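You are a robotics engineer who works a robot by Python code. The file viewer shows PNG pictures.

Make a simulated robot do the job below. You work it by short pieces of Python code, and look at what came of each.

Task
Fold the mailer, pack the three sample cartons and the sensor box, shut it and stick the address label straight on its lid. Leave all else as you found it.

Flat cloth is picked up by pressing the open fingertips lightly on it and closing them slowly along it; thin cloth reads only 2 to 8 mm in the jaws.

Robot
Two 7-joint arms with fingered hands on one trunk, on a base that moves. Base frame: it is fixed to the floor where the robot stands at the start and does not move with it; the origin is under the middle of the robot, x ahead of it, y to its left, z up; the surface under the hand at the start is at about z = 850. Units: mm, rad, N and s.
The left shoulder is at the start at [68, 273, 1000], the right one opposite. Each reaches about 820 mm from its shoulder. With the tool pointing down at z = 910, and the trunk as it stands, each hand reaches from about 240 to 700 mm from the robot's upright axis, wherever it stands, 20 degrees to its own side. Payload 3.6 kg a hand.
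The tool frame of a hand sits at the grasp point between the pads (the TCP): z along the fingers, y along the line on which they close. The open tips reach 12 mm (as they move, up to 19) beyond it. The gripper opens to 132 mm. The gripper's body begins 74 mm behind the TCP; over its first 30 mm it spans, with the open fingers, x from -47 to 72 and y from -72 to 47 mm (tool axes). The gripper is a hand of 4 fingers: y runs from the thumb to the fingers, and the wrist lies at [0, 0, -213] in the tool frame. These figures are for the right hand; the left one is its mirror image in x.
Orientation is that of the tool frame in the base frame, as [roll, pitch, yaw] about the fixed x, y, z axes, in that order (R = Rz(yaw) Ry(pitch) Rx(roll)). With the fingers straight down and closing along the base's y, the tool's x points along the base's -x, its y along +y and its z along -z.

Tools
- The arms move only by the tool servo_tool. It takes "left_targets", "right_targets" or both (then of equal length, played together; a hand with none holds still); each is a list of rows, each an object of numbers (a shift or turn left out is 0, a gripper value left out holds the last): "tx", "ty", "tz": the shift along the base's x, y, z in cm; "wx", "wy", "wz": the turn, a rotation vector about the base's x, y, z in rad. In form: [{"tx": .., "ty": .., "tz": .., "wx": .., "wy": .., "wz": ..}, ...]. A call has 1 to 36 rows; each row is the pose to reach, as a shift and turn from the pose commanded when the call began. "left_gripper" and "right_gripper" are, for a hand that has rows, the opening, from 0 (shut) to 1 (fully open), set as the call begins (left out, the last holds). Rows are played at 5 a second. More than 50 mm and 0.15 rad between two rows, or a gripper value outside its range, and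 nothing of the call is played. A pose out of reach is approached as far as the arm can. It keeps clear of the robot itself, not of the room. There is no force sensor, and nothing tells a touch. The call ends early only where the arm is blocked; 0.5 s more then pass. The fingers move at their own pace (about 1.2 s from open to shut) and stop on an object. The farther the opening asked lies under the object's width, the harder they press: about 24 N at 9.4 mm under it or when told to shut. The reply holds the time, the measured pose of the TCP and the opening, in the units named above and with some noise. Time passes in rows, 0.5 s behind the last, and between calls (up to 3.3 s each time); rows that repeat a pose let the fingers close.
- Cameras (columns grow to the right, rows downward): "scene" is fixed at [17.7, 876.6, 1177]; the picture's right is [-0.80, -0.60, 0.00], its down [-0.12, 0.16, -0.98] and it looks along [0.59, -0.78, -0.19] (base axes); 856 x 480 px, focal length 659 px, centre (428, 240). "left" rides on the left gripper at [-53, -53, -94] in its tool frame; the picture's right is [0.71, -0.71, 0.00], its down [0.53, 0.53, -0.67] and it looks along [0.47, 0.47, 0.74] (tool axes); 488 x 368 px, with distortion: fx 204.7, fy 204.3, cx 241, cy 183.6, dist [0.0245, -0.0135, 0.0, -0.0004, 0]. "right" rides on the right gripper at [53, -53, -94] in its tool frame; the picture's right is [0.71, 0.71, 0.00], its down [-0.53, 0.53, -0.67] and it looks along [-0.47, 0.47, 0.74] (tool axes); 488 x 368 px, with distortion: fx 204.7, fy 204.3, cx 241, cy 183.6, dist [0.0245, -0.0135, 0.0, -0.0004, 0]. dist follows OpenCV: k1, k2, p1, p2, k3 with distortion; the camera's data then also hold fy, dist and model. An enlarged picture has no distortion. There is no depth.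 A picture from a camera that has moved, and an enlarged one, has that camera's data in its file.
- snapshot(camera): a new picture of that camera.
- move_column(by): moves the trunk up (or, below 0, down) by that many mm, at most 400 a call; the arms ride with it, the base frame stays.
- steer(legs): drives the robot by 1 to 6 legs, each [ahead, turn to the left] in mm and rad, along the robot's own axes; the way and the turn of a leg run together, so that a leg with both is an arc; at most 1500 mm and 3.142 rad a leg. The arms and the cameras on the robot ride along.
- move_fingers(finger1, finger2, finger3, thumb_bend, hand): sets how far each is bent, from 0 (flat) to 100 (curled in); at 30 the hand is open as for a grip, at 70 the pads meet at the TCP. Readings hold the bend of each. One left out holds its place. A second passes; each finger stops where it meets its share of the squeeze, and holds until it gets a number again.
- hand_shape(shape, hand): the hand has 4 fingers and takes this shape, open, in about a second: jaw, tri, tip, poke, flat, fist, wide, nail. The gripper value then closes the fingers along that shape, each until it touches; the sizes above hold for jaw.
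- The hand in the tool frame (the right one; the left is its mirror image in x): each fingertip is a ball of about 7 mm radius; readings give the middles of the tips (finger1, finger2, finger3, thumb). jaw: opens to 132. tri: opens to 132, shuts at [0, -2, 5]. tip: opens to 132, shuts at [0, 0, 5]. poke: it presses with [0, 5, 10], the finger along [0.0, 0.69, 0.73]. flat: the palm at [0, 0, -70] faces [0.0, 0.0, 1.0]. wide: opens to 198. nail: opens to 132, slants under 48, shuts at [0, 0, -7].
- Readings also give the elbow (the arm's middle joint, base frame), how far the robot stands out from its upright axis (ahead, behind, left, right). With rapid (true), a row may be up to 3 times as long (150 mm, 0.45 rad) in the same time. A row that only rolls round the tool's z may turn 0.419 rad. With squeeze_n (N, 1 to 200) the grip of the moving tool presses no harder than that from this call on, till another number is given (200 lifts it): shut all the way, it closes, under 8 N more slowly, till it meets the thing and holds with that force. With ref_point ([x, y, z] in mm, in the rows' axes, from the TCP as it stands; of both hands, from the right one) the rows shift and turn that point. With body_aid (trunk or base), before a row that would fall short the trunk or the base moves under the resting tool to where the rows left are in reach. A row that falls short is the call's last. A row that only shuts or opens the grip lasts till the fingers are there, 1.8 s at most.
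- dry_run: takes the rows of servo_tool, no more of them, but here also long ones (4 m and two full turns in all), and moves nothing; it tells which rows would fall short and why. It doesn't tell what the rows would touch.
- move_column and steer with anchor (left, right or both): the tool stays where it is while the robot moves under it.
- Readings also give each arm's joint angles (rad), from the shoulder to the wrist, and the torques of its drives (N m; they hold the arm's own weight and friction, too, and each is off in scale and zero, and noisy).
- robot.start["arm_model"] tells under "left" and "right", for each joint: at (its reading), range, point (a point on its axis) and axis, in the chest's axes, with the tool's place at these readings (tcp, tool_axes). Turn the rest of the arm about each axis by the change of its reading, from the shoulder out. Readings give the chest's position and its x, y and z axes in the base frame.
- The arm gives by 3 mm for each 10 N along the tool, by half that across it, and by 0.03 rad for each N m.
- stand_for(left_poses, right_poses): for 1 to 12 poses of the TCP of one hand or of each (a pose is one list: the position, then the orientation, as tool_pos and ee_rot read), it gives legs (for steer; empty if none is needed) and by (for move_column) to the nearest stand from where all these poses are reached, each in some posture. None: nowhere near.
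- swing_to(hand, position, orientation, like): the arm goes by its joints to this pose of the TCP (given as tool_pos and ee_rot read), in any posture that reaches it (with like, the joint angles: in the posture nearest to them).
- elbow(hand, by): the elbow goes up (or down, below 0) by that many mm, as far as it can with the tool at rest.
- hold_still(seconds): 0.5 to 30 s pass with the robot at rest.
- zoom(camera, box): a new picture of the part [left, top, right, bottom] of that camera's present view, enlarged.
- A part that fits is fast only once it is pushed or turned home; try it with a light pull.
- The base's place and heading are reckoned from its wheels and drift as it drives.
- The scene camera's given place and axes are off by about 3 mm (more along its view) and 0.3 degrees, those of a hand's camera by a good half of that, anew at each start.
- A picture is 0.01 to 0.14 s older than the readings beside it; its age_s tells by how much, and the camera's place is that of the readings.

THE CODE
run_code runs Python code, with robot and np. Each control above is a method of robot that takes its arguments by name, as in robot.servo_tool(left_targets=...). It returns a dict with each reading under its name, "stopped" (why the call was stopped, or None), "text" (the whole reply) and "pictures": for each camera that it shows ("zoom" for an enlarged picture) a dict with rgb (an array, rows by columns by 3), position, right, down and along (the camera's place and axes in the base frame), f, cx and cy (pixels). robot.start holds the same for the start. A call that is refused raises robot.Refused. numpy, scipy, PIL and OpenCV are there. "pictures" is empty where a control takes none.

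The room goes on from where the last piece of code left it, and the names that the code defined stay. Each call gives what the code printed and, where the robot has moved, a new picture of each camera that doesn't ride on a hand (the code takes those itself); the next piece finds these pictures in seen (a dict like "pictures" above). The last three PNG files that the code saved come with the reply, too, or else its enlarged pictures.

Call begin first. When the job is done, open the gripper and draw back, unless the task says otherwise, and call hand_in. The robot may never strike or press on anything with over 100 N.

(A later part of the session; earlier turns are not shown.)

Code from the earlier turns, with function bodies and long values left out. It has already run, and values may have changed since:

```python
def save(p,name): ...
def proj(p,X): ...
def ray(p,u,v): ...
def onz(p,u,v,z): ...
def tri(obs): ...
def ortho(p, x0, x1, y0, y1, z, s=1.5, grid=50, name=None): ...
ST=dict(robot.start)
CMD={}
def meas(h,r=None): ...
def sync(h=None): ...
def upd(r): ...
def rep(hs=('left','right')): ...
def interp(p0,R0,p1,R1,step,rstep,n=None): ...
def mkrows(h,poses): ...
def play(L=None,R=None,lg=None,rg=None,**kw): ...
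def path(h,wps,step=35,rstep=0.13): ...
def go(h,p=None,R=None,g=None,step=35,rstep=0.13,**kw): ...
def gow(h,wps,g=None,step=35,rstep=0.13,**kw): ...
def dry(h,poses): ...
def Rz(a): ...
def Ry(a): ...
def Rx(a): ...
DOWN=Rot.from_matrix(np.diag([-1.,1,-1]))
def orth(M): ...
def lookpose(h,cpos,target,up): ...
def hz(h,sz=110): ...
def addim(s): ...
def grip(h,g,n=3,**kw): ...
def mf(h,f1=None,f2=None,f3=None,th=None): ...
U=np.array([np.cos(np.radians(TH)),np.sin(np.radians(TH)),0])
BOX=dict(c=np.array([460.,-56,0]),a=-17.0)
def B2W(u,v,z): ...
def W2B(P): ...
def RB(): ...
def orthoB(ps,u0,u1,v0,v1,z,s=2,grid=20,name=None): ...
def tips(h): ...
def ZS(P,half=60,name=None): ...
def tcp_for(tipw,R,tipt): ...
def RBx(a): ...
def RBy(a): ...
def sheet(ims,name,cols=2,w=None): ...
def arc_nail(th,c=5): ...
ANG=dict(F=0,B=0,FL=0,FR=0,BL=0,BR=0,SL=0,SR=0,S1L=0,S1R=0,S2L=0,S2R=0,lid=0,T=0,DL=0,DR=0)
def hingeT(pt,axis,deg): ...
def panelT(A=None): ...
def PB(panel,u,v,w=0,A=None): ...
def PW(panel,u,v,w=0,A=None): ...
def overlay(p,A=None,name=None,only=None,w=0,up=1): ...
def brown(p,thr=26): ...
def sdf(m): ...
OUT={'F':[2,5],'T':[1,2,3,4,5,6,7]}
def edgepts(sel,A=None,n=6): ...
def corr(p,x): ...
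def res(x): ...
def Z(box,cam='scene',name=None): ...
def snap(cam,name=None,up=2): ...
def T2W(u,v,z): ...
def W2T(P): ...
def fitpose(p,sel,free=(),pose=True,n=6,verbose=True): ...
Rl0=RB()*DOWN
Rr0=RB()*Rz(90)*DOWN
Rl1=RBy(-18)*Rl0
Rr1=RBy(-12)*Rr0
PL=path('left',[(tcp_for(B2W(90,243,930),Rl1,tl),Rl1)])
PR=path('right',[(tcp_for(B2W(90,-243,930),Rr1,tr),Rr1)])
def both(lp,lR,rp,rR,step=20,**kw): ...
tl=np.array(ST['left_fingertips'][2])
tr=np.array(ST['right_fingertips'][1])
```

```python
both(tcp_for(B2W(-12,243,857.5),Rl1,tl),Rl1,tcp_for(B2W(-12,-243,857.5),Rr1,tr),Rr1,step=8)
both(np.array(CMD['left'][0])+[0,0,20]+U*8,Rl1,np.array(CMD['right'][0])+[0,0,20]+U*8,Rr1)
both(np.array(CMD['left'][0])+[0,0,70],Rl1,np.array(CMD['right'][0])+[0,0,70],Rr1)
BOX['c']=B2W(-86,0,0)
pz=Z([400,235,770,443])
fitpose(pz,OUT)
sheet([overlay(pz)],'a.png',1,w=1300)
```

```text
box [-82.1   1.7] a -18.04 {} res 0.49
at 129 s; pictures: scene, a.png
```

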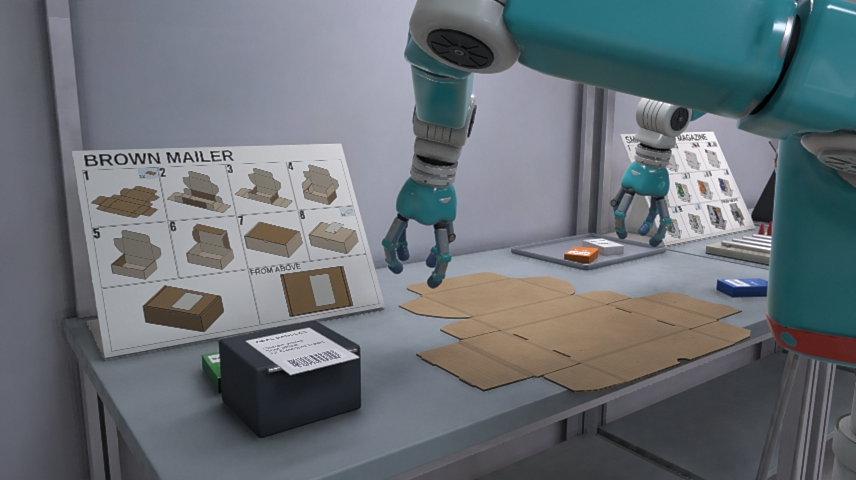

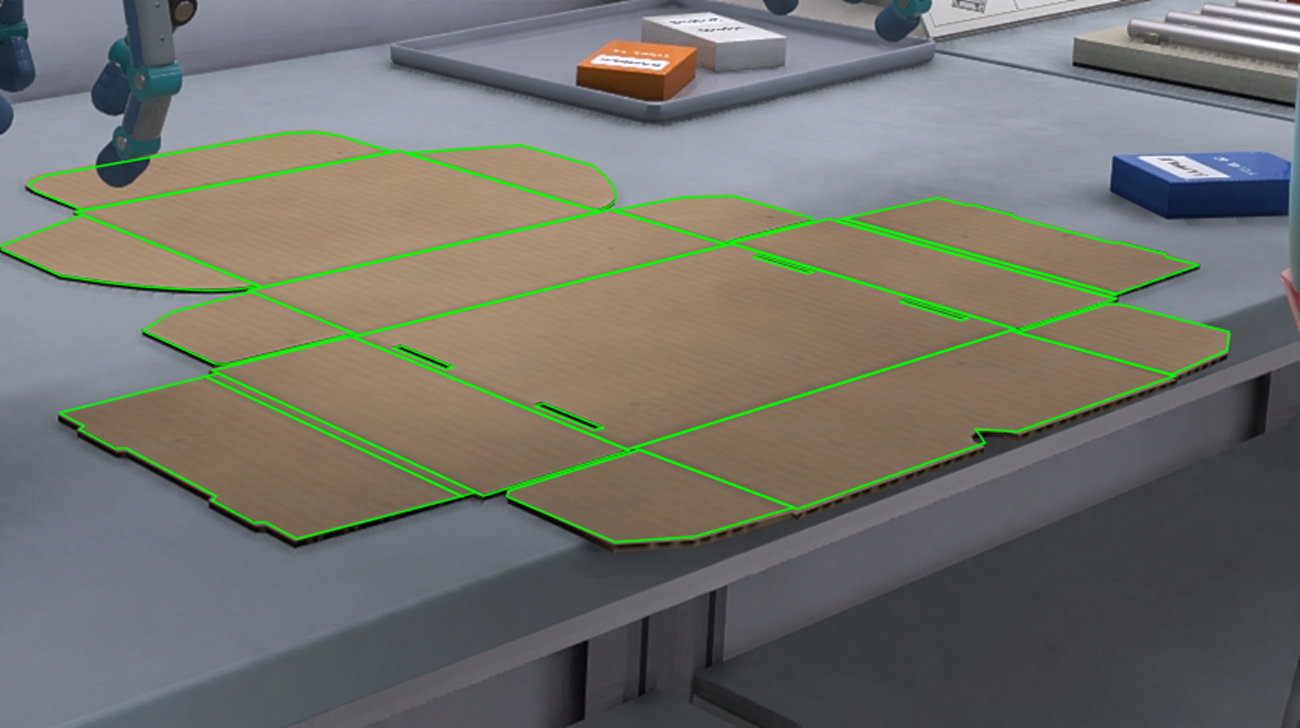

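```python
upd(robot.hand_shape(shape='jaw',hand='right'))
Rh=RB()*Rz(45)*DOWN
go('right',B2W(35,-40,930),Rh,g=0.3); go('right',B2W(35,-40,872),step=25); go('right',B2W(35,-40,861),step=6); rep(['right'])
def probe(h,b=3):
    upd(robot.hand_shape(shape='poke',hand=h)); mf(h,th=b); upd(robot.hold_still(seconds=1.2)); print(ST[h+'_fingertips']); return np.array(ST[h+'_fingertips'][3])
go('left',np.array(CMD['left'][0])+[0,0,30])
tl=probe('left')
Rp=RB()*Rz(35)*DOWN
W=[(tcp_for(B2W(-168,35,920),Rp,tl),Rp),(tcp_for(B2W(-168,35,820),Rp,tl),Rp),(tcp_for(B2W(-140,25,820),Rp,tl),Rp)]
print(dry('left',W))
```

```text
right pos [403.8 -79.6 865.7] err [1.8 0.4 4.7] roterr 0.008 w 40.1 q [1.68, 0.58, -1.8, 1.79, -1.52, 1.06, 2.59]
[[-19.4, -0.1, -27.0], [0.3, 19.8, -26.9], [19.3, 0.2, -27.1], [0.2, -98.1, -12.2]]
left hand would fall short: row 1, 2 (row 1: joint 4 at its end (1 is at the shoulder); short by 56.0 mm and 0.105 rad; another posture of the arm reaches the last pose; with body_aid the robot looks for a place from which the rows are in reach)
left fingertips at the last pose, as now bent (base frame): [[246.0, 136.0, 835.0], [222.0, 150.0, 835.0], [209.0, 125.0, 835.0], [256.0, 37.0, 820.0]]
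at 138 s; pictures: scene
```

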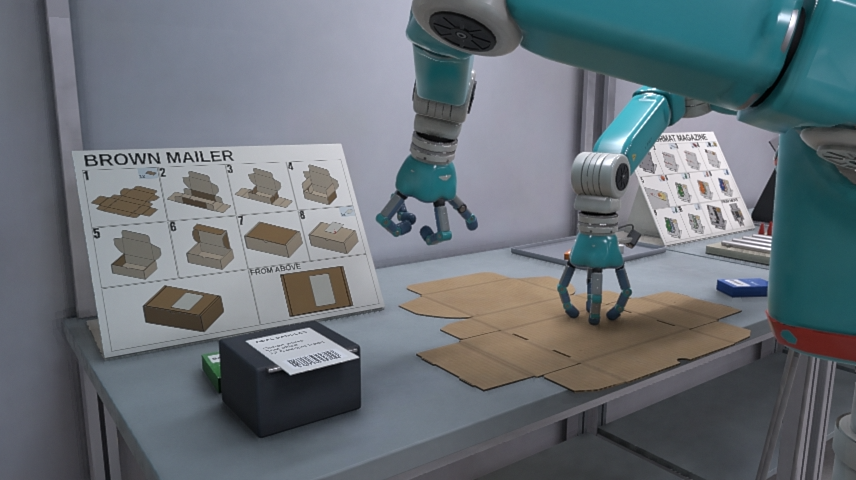

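```python
go('right',B2W(35,-40,960))
snap('right','a.png'); snap('left','b.png')
r=upd(robot.steer(legs=[[-80,0]])); print(r['stopped'],r['robot x, y, heading']); sync(); rep()
```

```text
None [-79.7, -5.0, 0.002]
left pos [490.4 164.1 994.7] err [0. 0. 0.] roterr 0.000 w 85.8 q [1.79, 0.86, -1.74, 1.55, -1.44, 1.01, -0.84]
right pos [325.  -81.1 960.9] err [0. 0. 0.] roterr 0.000 w 39.8 q [1.82, 0.7, -1.68, 1.85, -1.34, 1.2, 2.53]
at 141 s; pictures: scene, a.png, b.png
```

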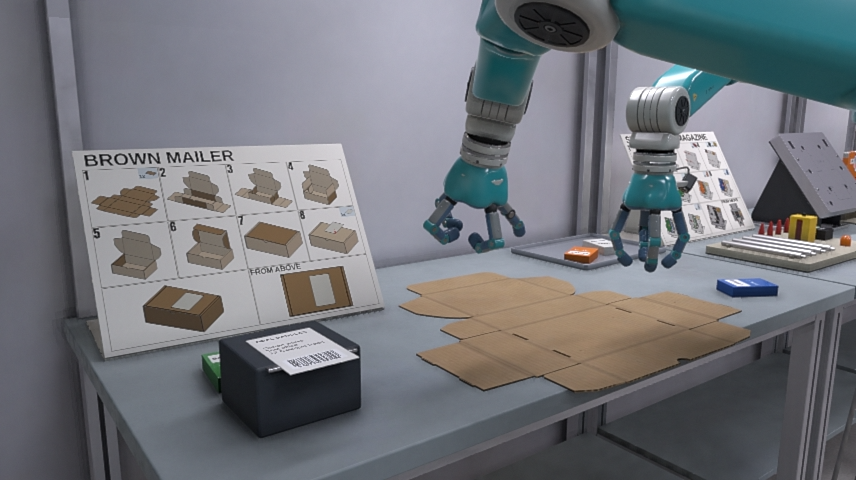

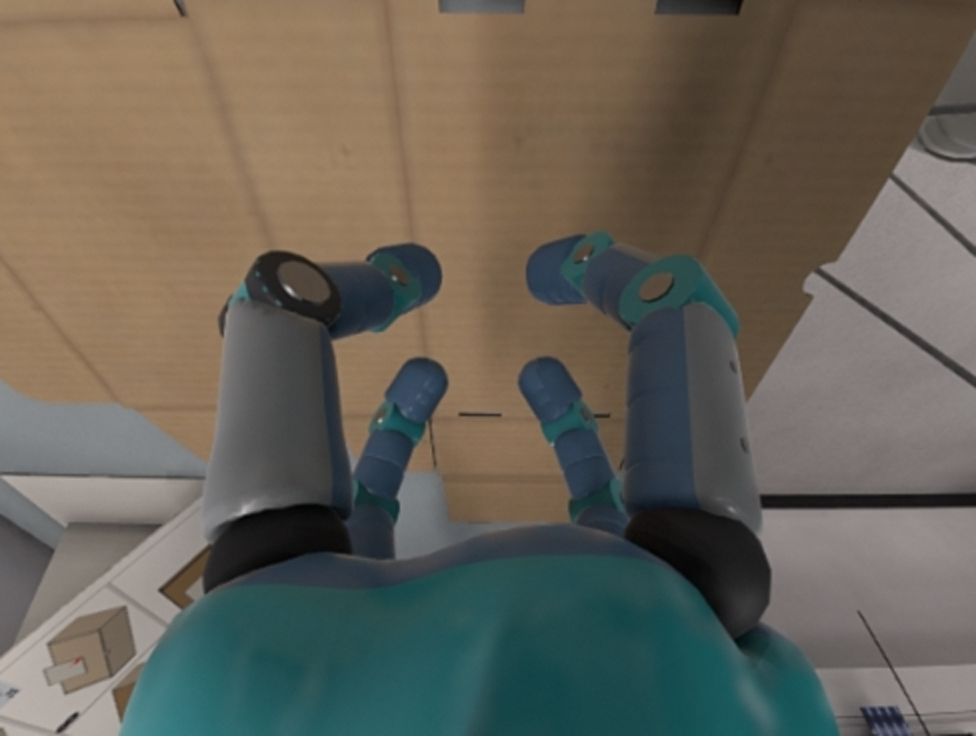

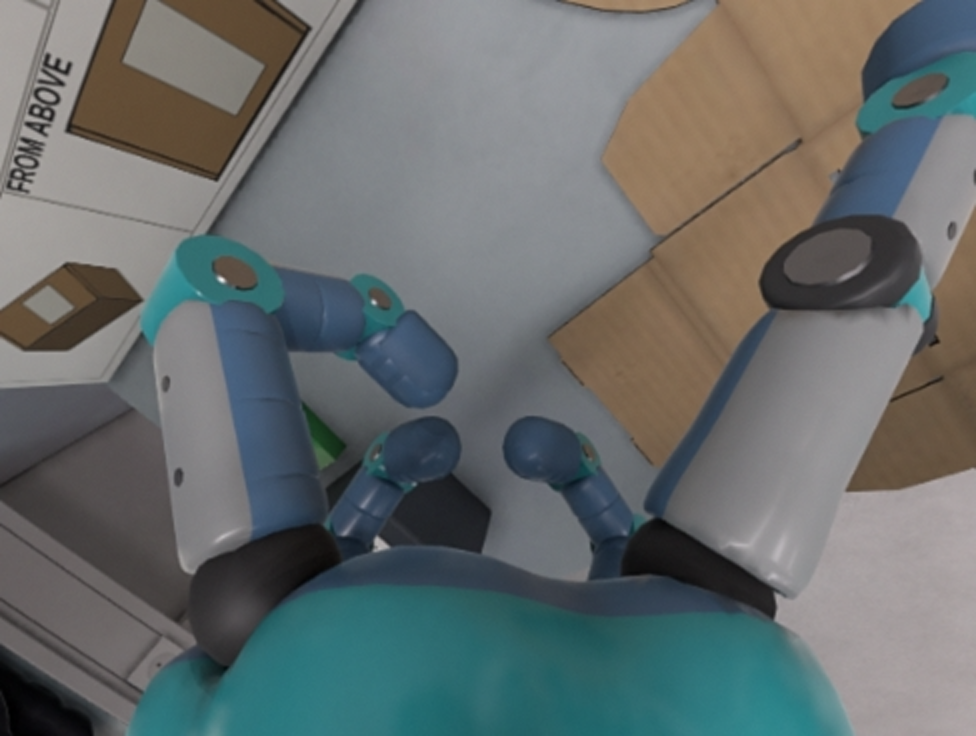

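```python
sheet([overlay(snap('left'),up=2),overlay(snap('right'),up=2)],'a.png')
W=[(tcp_for(B2W(-168,35,920),Rp,tl),Rp),(tcp_for(B2W(-168,35,820),Rp,tl),Rp),(tcp_for(B2W(-140,25,820),Rp,tl),Rp)]
print(dry('left',W))
```

```text
every row is in reach
left fingertips at the last pose, as now bent (base frame): [[245.0, 134.0, 835.0], [221.0, 148.0, 835.0], [209.0, 123.0, 835.0], [255.0, 35.0, 820.0]]
at 141 s; pictures: scene, a.png
```

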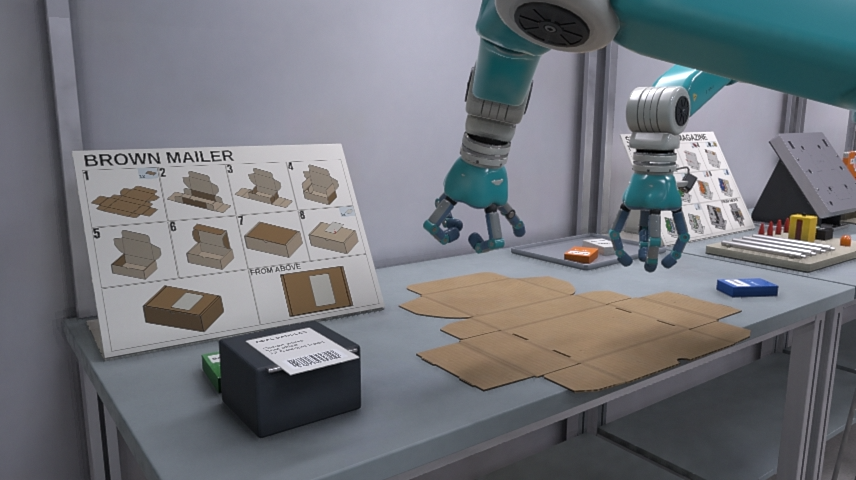

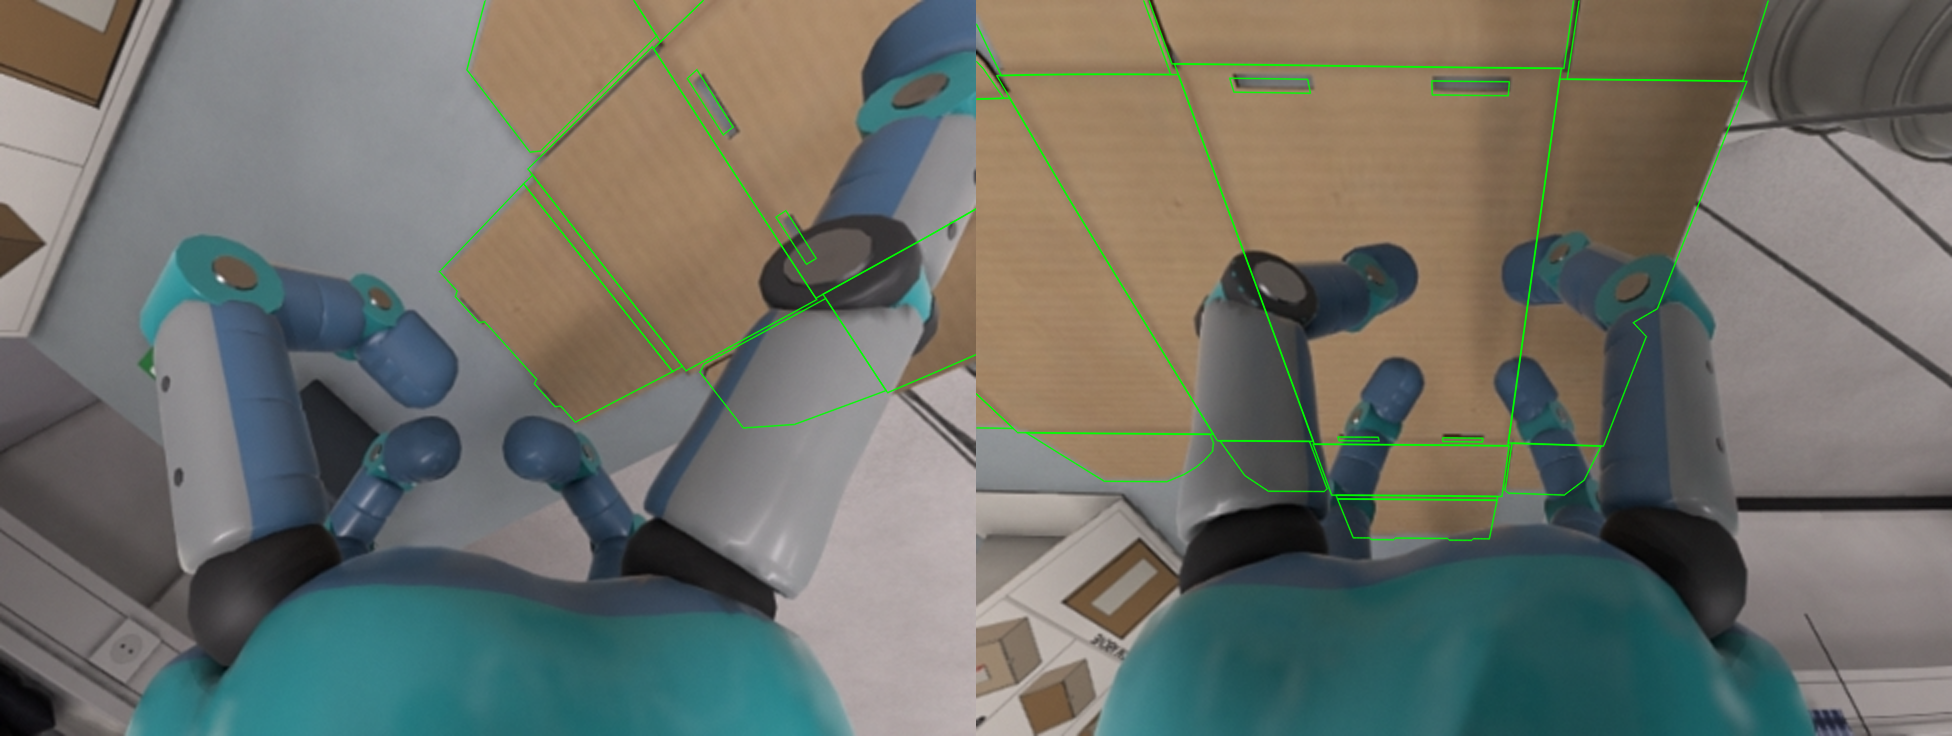

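```python
Rp=RB()*Rz(55)*DOWN
W=[(tcp_for(B2W(-168,30,930),Rp,tl),Rp),(tcp_for(B2W(-168,30,818),Rp,tl),Rp),(tcp_for(B2W(-138,25,818),Rp,tl),Rp)]
t=dry('left',W); print(t)
if t.startswith('every'):
    go('right',B2W(35,-40,872),step=30); go('right',B2W(35,-40,861),step=6)
    gow('left',[(W[0][0]+[0,0,40],Rp)]+W); rep()
    print(W2B(tips('left')))
    ZS(B2W(-120,60,880),100,'a.png')
```

```text
every row is in reach
left fingertips at the last pose, as now bent (base frame): [[214.0, 124.0, 833.0], [186.0, 129.0, 833.0], [183.0, 101.0, 833.0], [257.0, 35.0, 818.0]]
left pos [197.  111.9 807.7] err [-1.9 -2.   1.9] roterr 0.006 w 85.5 q [1.62, 0.56, -2.0, 2.18, -1.93, 0.94, 1.1]
right pos [401.5 -77.6 865.5] err [-0.5  2.4  4.5] roterr 0.001 w 40.3 q [1.62, 0.52, -1.75, 1.44, -1.42, 1.13, 2.29]
[[-208.    94.7  834.6]
 [-235.6   90.1  834.7]
 [-230.5   63.3  834.9]
 [-139.4   22.9  819.2]]
at 147 s; pictures: scene, a.png
```

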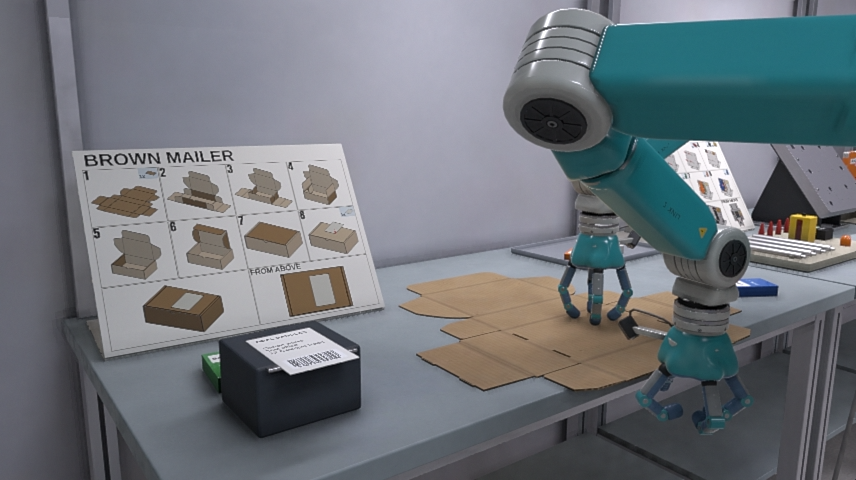

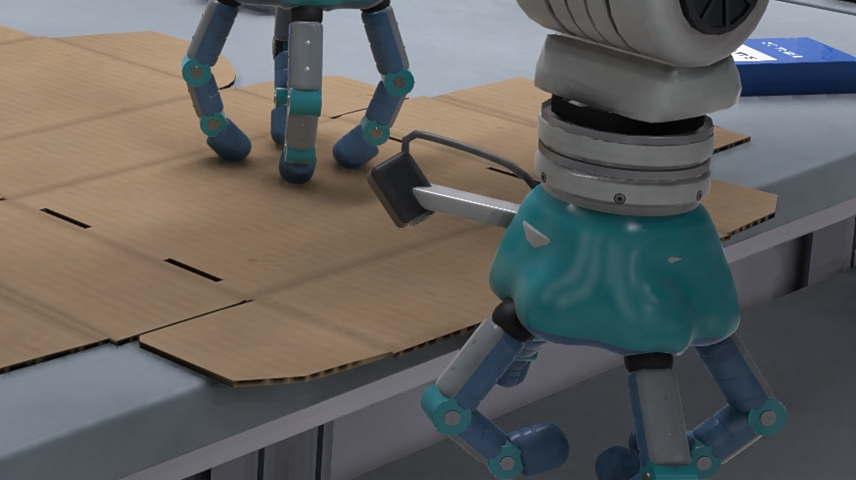

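```python
def arcF(th,r=60,v=25):
    t=np.radians(th); return B2W(-76.5-r*np.cos(t)-8.5*np.sin(t),v,851.5+r*np.sin(t)-8.5*np.cos(t))
ims=[]
go('left',tcp_for(arcF(10),Rp,tl),step=8); ims.append(ZS(B2W(-80,60,890),100)); print(ST['left_fingertips'][3],ST['left_joint torques'])
for a,b in[(10,40),(40,70),(70,100)]:
    play(L=[(tcp_for(arcF(t),Rp,tl),Rp) for t in np.linspace(a,b,5)[1:]])
    print(b,W2B(tips('left'))[3],W2B(arcF(b)),ST['left_fingertips'][3],ST['left_joint torques'])
    ims.append(ZS(B2W(-80,60,890),100))
sheet(ims,'a.png')
```

```text
[0.3, -95.9, -10.0] [12.69, 5.0, 6.05, 0.03, -0.61, -0.29, -0.06]
40 [-131.9   26.   878.3] [-127.9   25.   883.6] [0.1, -94.5, -9.2] [13.61, 5.26, 6.03, -1.15, -0.46, -0.03, -0.04]
70 [-109.4   24.4  901.1] [-105.   25.  905.] [0.1, -97.3, -10.2] [14.02, 5.79, 6.98, -2.44, -0.76, -0.31, 0.05]
100 [-75.5  24.5 909.9] [-74.5  25.  912.1] [0.1, -98.3, -10.5] [12.97, 4.72, 6.03, -2.45, -0.72, -0.36, 0.12]
at 152 s; pictures: scene, a.png
```

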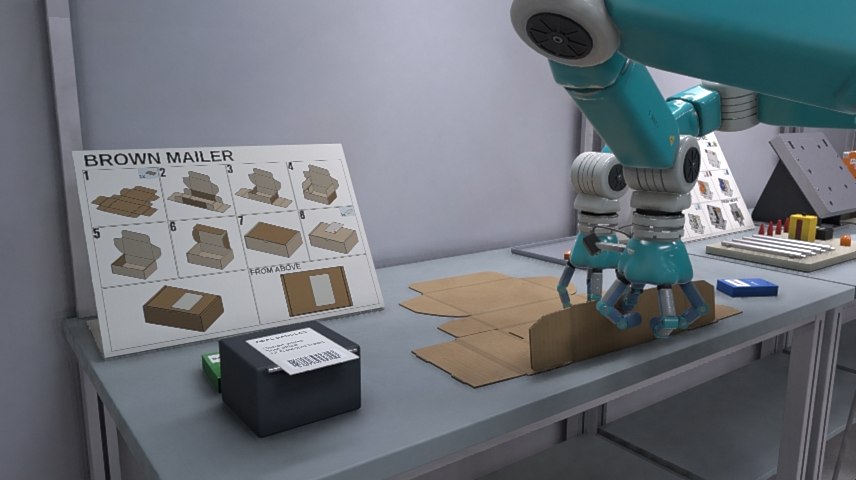

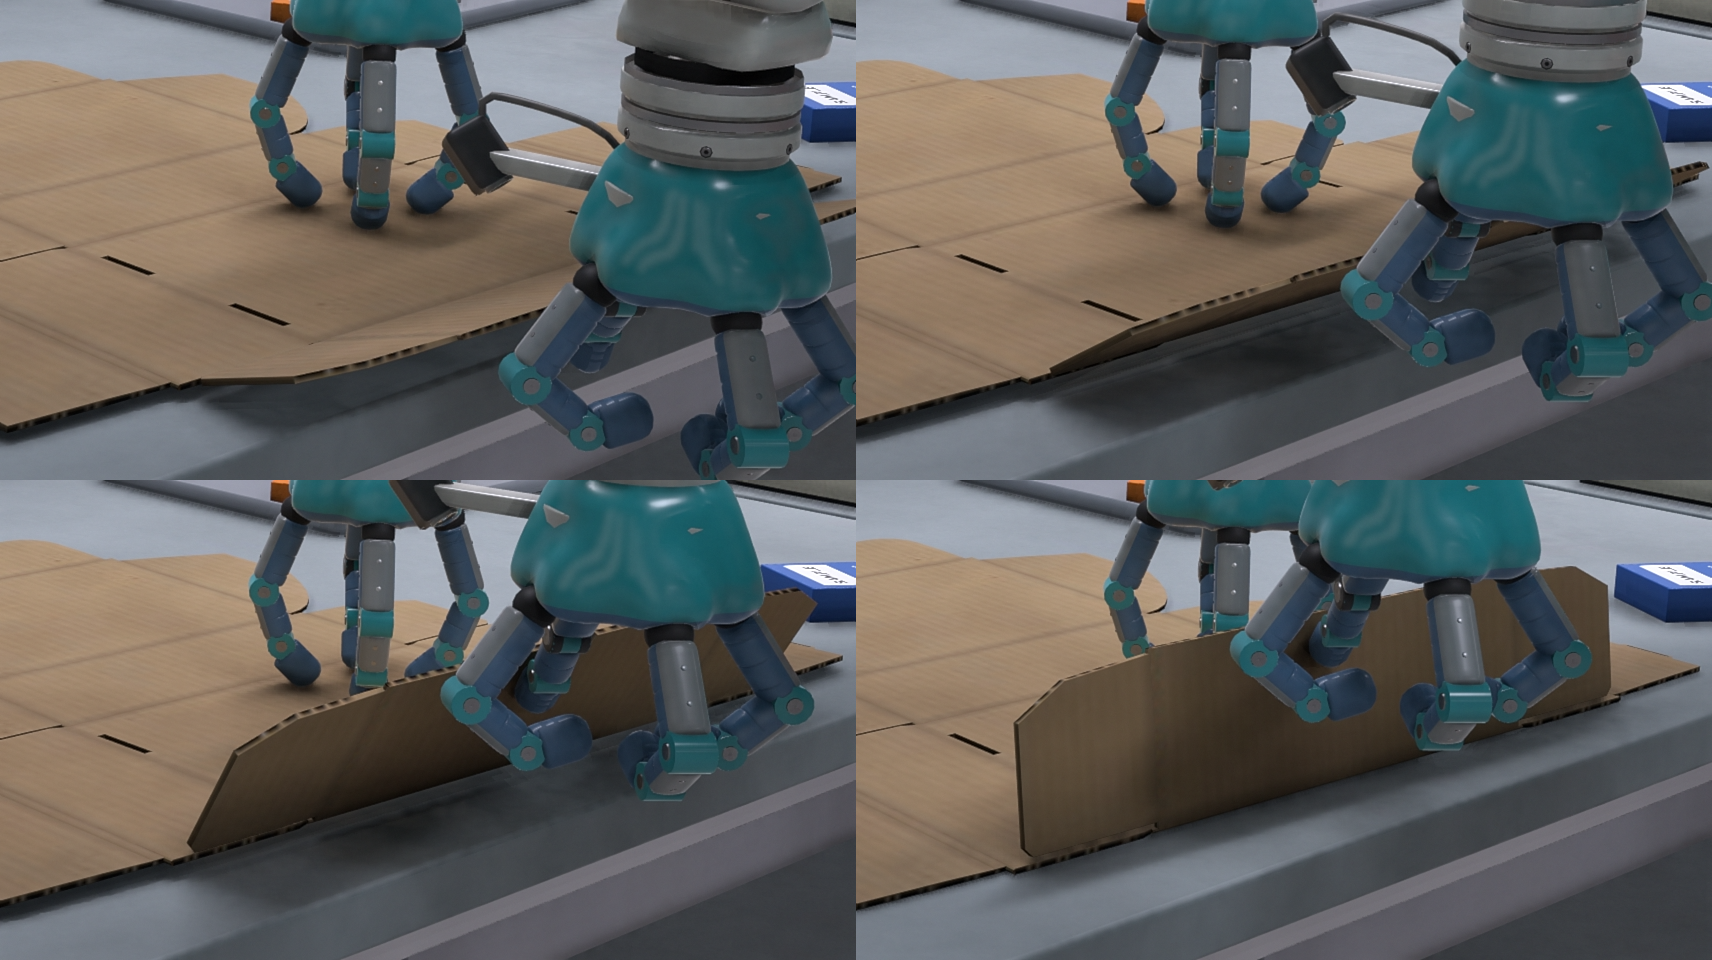

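```python
FLATSEL={'T':[1,2,3,4,5,6,7],'DL':[2,3,4,5,6,7],'BL':[2,3,4],'S2L':[0,1,3,5,7,9,10],'SL':[0],'DR':[6,7]}
pz=Z([390,235,770,443]); ANG['F']=90
fitpose(pz,FLATSEL); fitpose(pz,{'FR':[2,3,4]},free=('F',),pose=False); i1=overlay(pz)
gow('left',[(tcp_for(arcF(80),Rp,tl),Rp),(tcp_for(B2W(-150,25,915),Rp,tl),Rp),(tcp_for(B2W(-150,25,990),Rp,tl),Rp)],step=12)
pz=Z([390,235,770,443]); ANG['F']=70
fitpose(pz,FLATSEL); fitpose(pz,{'FR':[2,3,4]},free=('F',),pose=False); i2=overlay(pz)
sheet([i1,i2],'a.png',1,1200)
```

```text
box [-77.3   3.7] a -19.71 {} res 0.50
box [-77.3   3.7] a -19.71 {'F': np.float64(95.4)} res 0.38
box [-77.2   3.8] a -19.69 {} res 0.53
box [-77.2   3.8] a -19.69 {'F': np.float64(59.3)} res 0.69
at 155 s; pictures: scene, a.png
```

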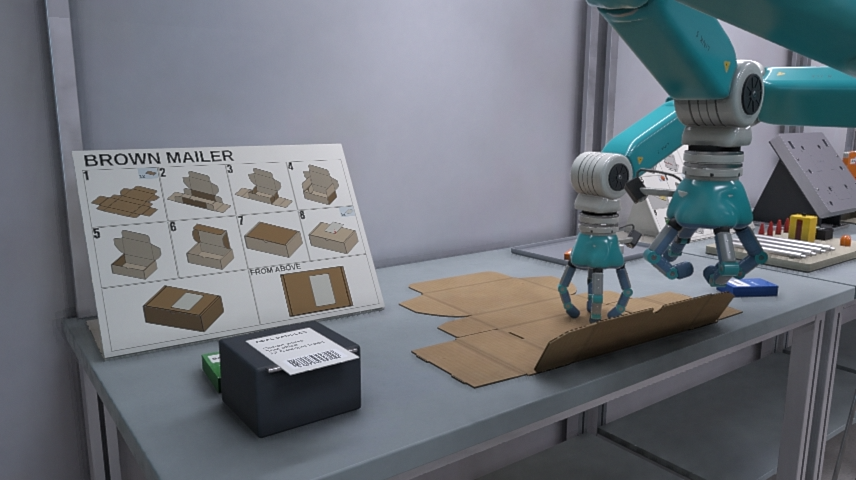

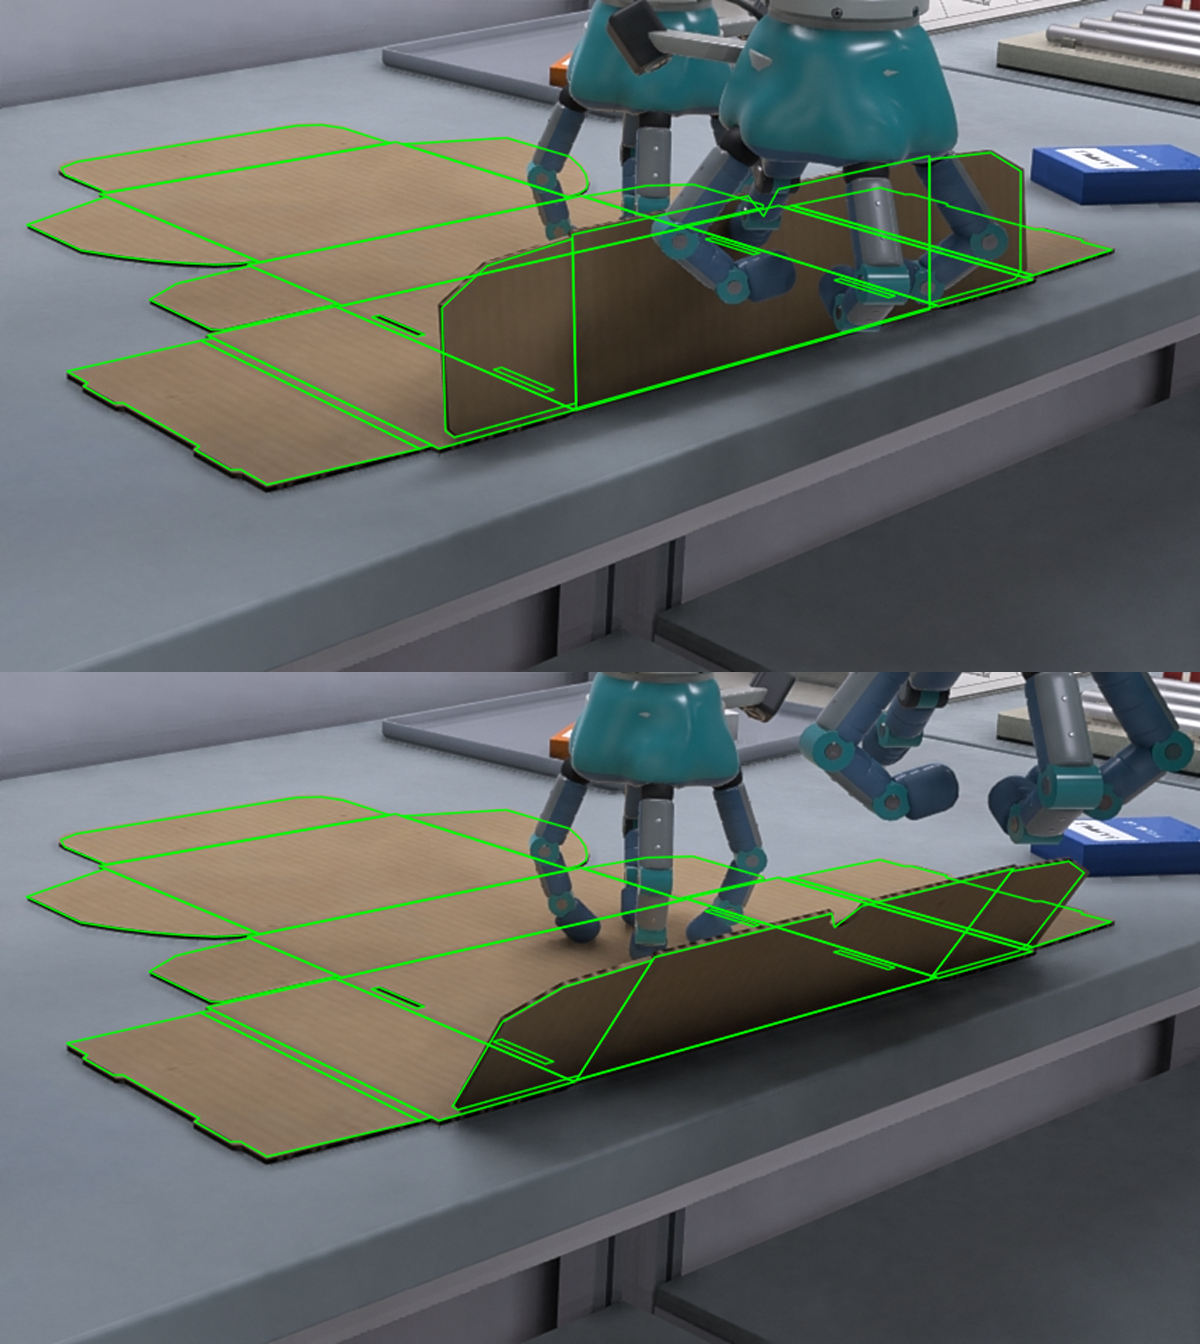

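```python
go('right',np.array(CMD['right'][0])-[0,0,2])
vv=-20
gow('left',[(tcp_for(B2W(-140,vv,960),Rp,tl),Rp),(tcp_for(arcF(45,v=vv),Rp,tl),Rp)],step=25)
play(L=[(tcp_for(arcF(t,v=vv),Rp,tl),Rp) for t in np.linspace(45,134,13)[1:]])
print(W2B(tips('left'))[3],W2B(arcF(134,v=vv)),ST['left_fingertips'][3],ST['left_joint torques'])
pz=Z([390,235,770,443]); ANG['F']=128
fitpose(pz,FLATSEL); fitpose(pz,{'FR':[2,3,4]},free=('F',),pose=False); i1=overlay(pz)
play(L=[(tcp_for(arcF(t,v=vv),Rp,tl),Rp) for t in np.linspace(134,70,8)[1:]])
go('left',tcp_for(B2W(-130,vv,990),Rp,tl))
pz=Z([390,235,770,443]); ANG['F']=90
fitpose(pz,FLATSEL); fitpose(pz,{'FR':[2,3,4]},free=('F',),pose=False); i2=overlay(pz)
sheet([i1,i2],'a.png',1,1200)
```

```text
[-35.8 -25.7 912.2] [-40.9 -20.  900.6] [-0.3, -104.3, -17.1] [9.74, 3.57, 2.13, -0.71, 0.33, 0.74, -0.04]
box [-70.    0.7] a -18.68 {} res 0.49
box [-70.    0.7] a -18.68 {'F': np.float64(122.5)} res 1.42
box [-70.3   1.2] a -18.78 {} res 0.50
box [-70.3   1.2] a -18.78 {'F': np.float64(75.0)} res 0.49
at 164 s; pictures: scene, a.png
```

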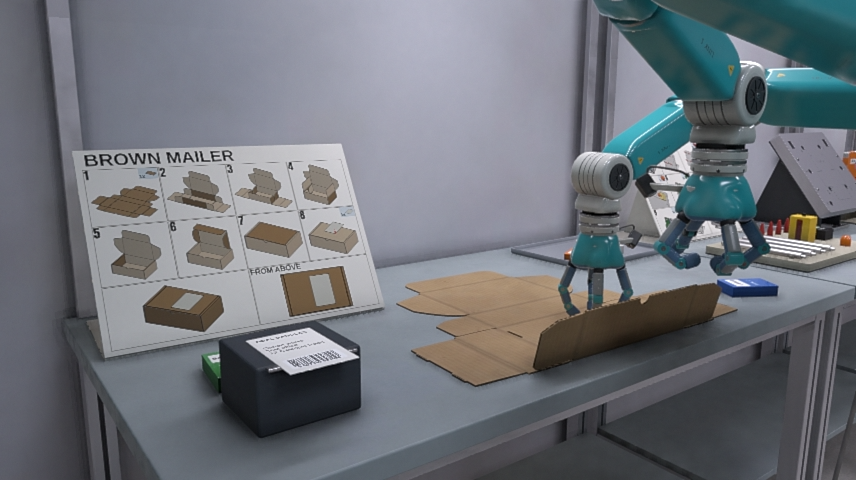

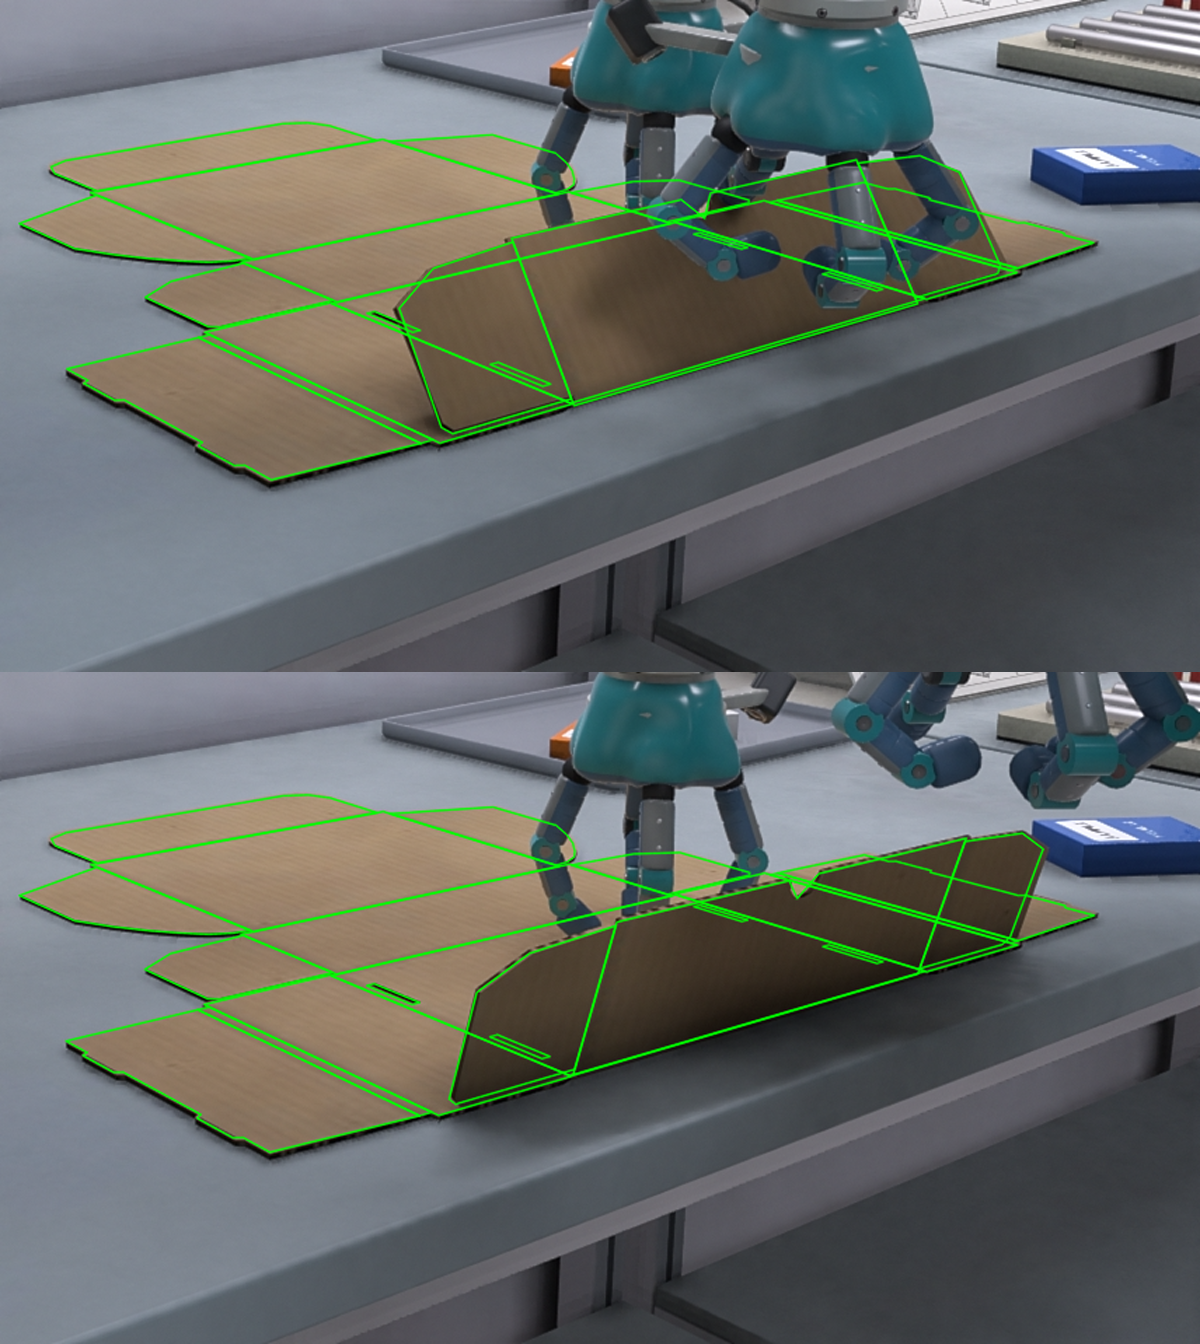

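```python
def hold(h,u,v,R,z=859,lift=True,zup=885):
    if lift: go(h,[CMD[h][0][0],CMD[h][0][1],zup])
    go(h,B2W(u,v,zup),R); go(h,B2W(u,v,870),step=20); go(h,B2W(u,v,z),step=6)
hold('right',55,-40,RB()*Rz(45)*DOWN)
def arcF(th,r=60,v=25):
    t=np.radians(th); return B2W(-76.5-r*np.cos(t)-10*np.sin(t),v,853+r*np.sin(t)-10*np.cos(t))
def rr(t): return 66-7*np.radians(t-70)
vv=-25; Rp=RB()*Rz(55)*DOWN
gow('left',[(tcp_for(B2W(-125,vv,960),Rp,tl),Rp),(tcp_for(arcF(62,66,v=vv),Rp,tl),Rp)],step=25)
play(L=[(tcp_for(arcF(t,rr(t),v=vv),Rp,tl),Rp) for t in np.linspace(62,146,13)[1:]])
print(W2B(tips('left'))[3],W2B(arcF(146,rr(146),v=vv)),ST['left_fingertips'][3],ST['left_joint torques']); rep()
pz=Z([390,235,770,443]); ANG['F']=140
fitpose(pz,FLATSEL); i1=overlay(pz); 
sheet([i1],'a.png',1,1200); overlay(snap('left'),name='b.png',up=2)
```

```text
[-39.6 -26.3 896.2] [-35.1 -25.  893. ] [-0.4, -99.4, -11.8] [12.48, 6.24, 4.73, -4.19, -1.07, -0.63, 0.3]
left pos [288.2  33.4 883.2] err [-5.   1.4  2.4] roterr 0.016 w 86.7 q [1.8, 0.47, -1.84, 1.82, -1.45, 0.99, 0.67]
right pos [429.6 -89.4 866.9] err [-1.8  1.1  7.9] roterr 0.004 w 39.3 q [1.59, 0.51, -1.73, 1.31, -1.39, 1.15, 2.18]
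box [-70.1   1.3] a -18.74 {} res 0.54
at 171 s; pictures: scene, a.png, b.png
```

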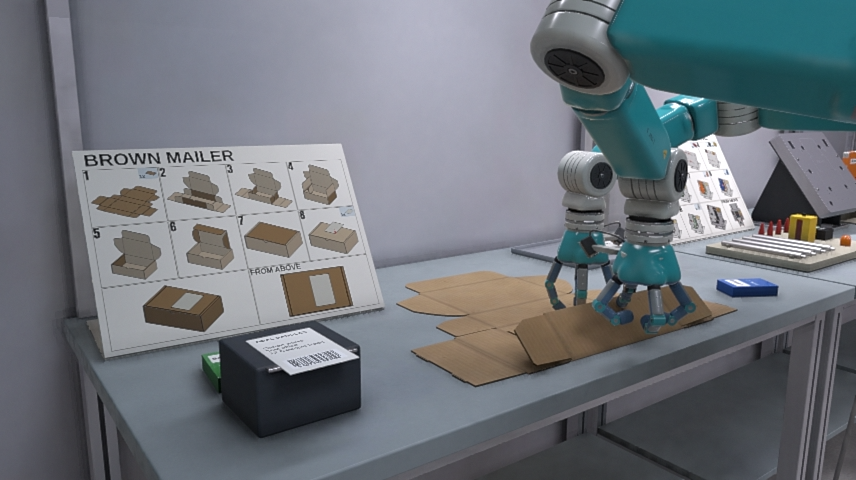

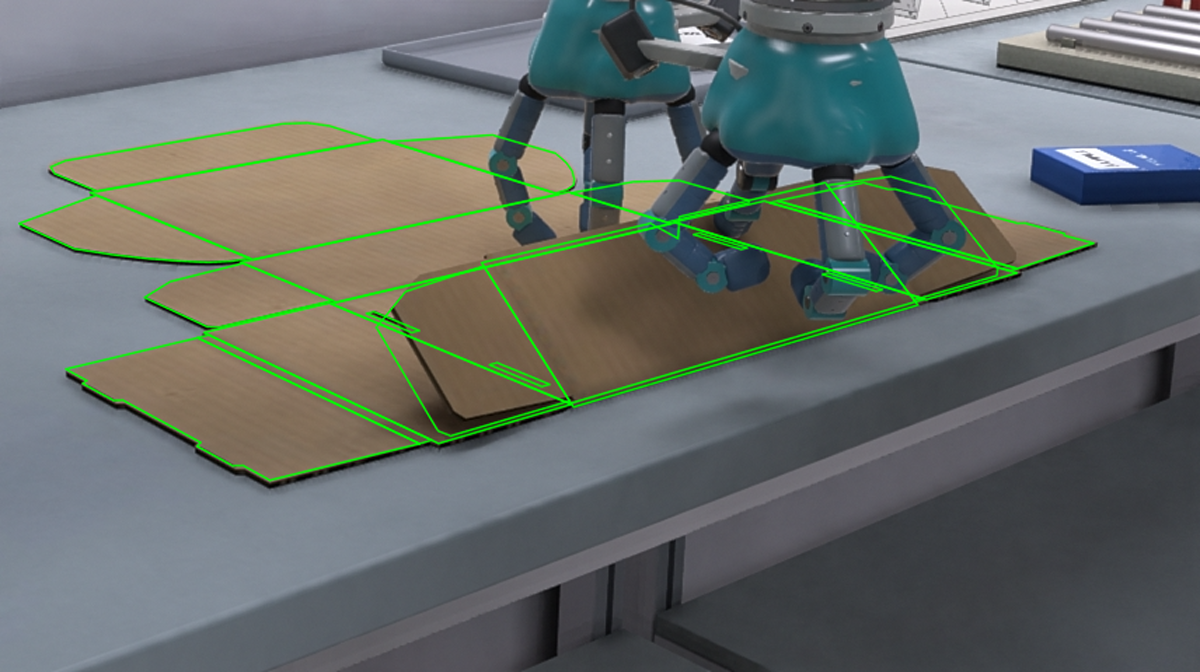

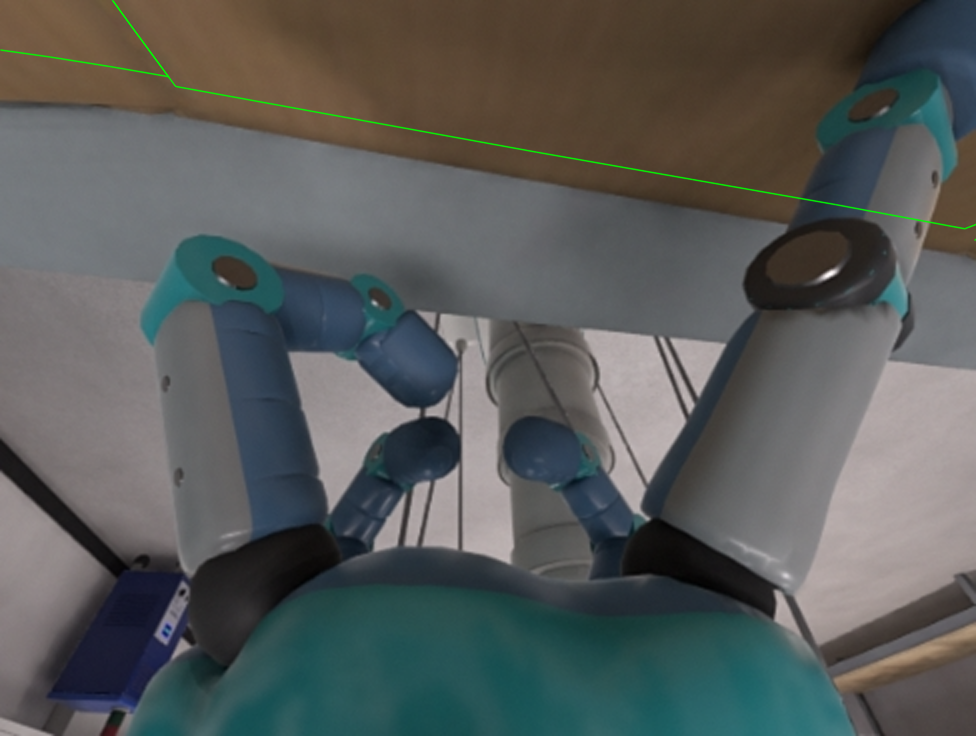

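```python
play(L=[(tcp_for(arcF(t,rr(t),v=vv),Rp,tl),Rp) for t in np.linspace(146,70,9)[1:]])
go('left',tcp_for(B2W(-130,vv,990),Rp,tl))
pz=Z([390,235,770,443]); ANG['F']=85
fitpose(pz,FLATSEL); fitpose(pz,{'FR':[2,3,4]},free=('F',),pose=False); i2=overlay(pz)
sheet([i2],'a.png',1,1200); overlay(snap('left'),name='b.png',up=2)
```

```text
box [-70.1   1.8] a -18.80 {} res 0.60
box [-70.1   1.8] a -18.80 {'F': np.float64(88.4)} res 0.68
at 175 s; pictures: scene, a.png, b.png
```

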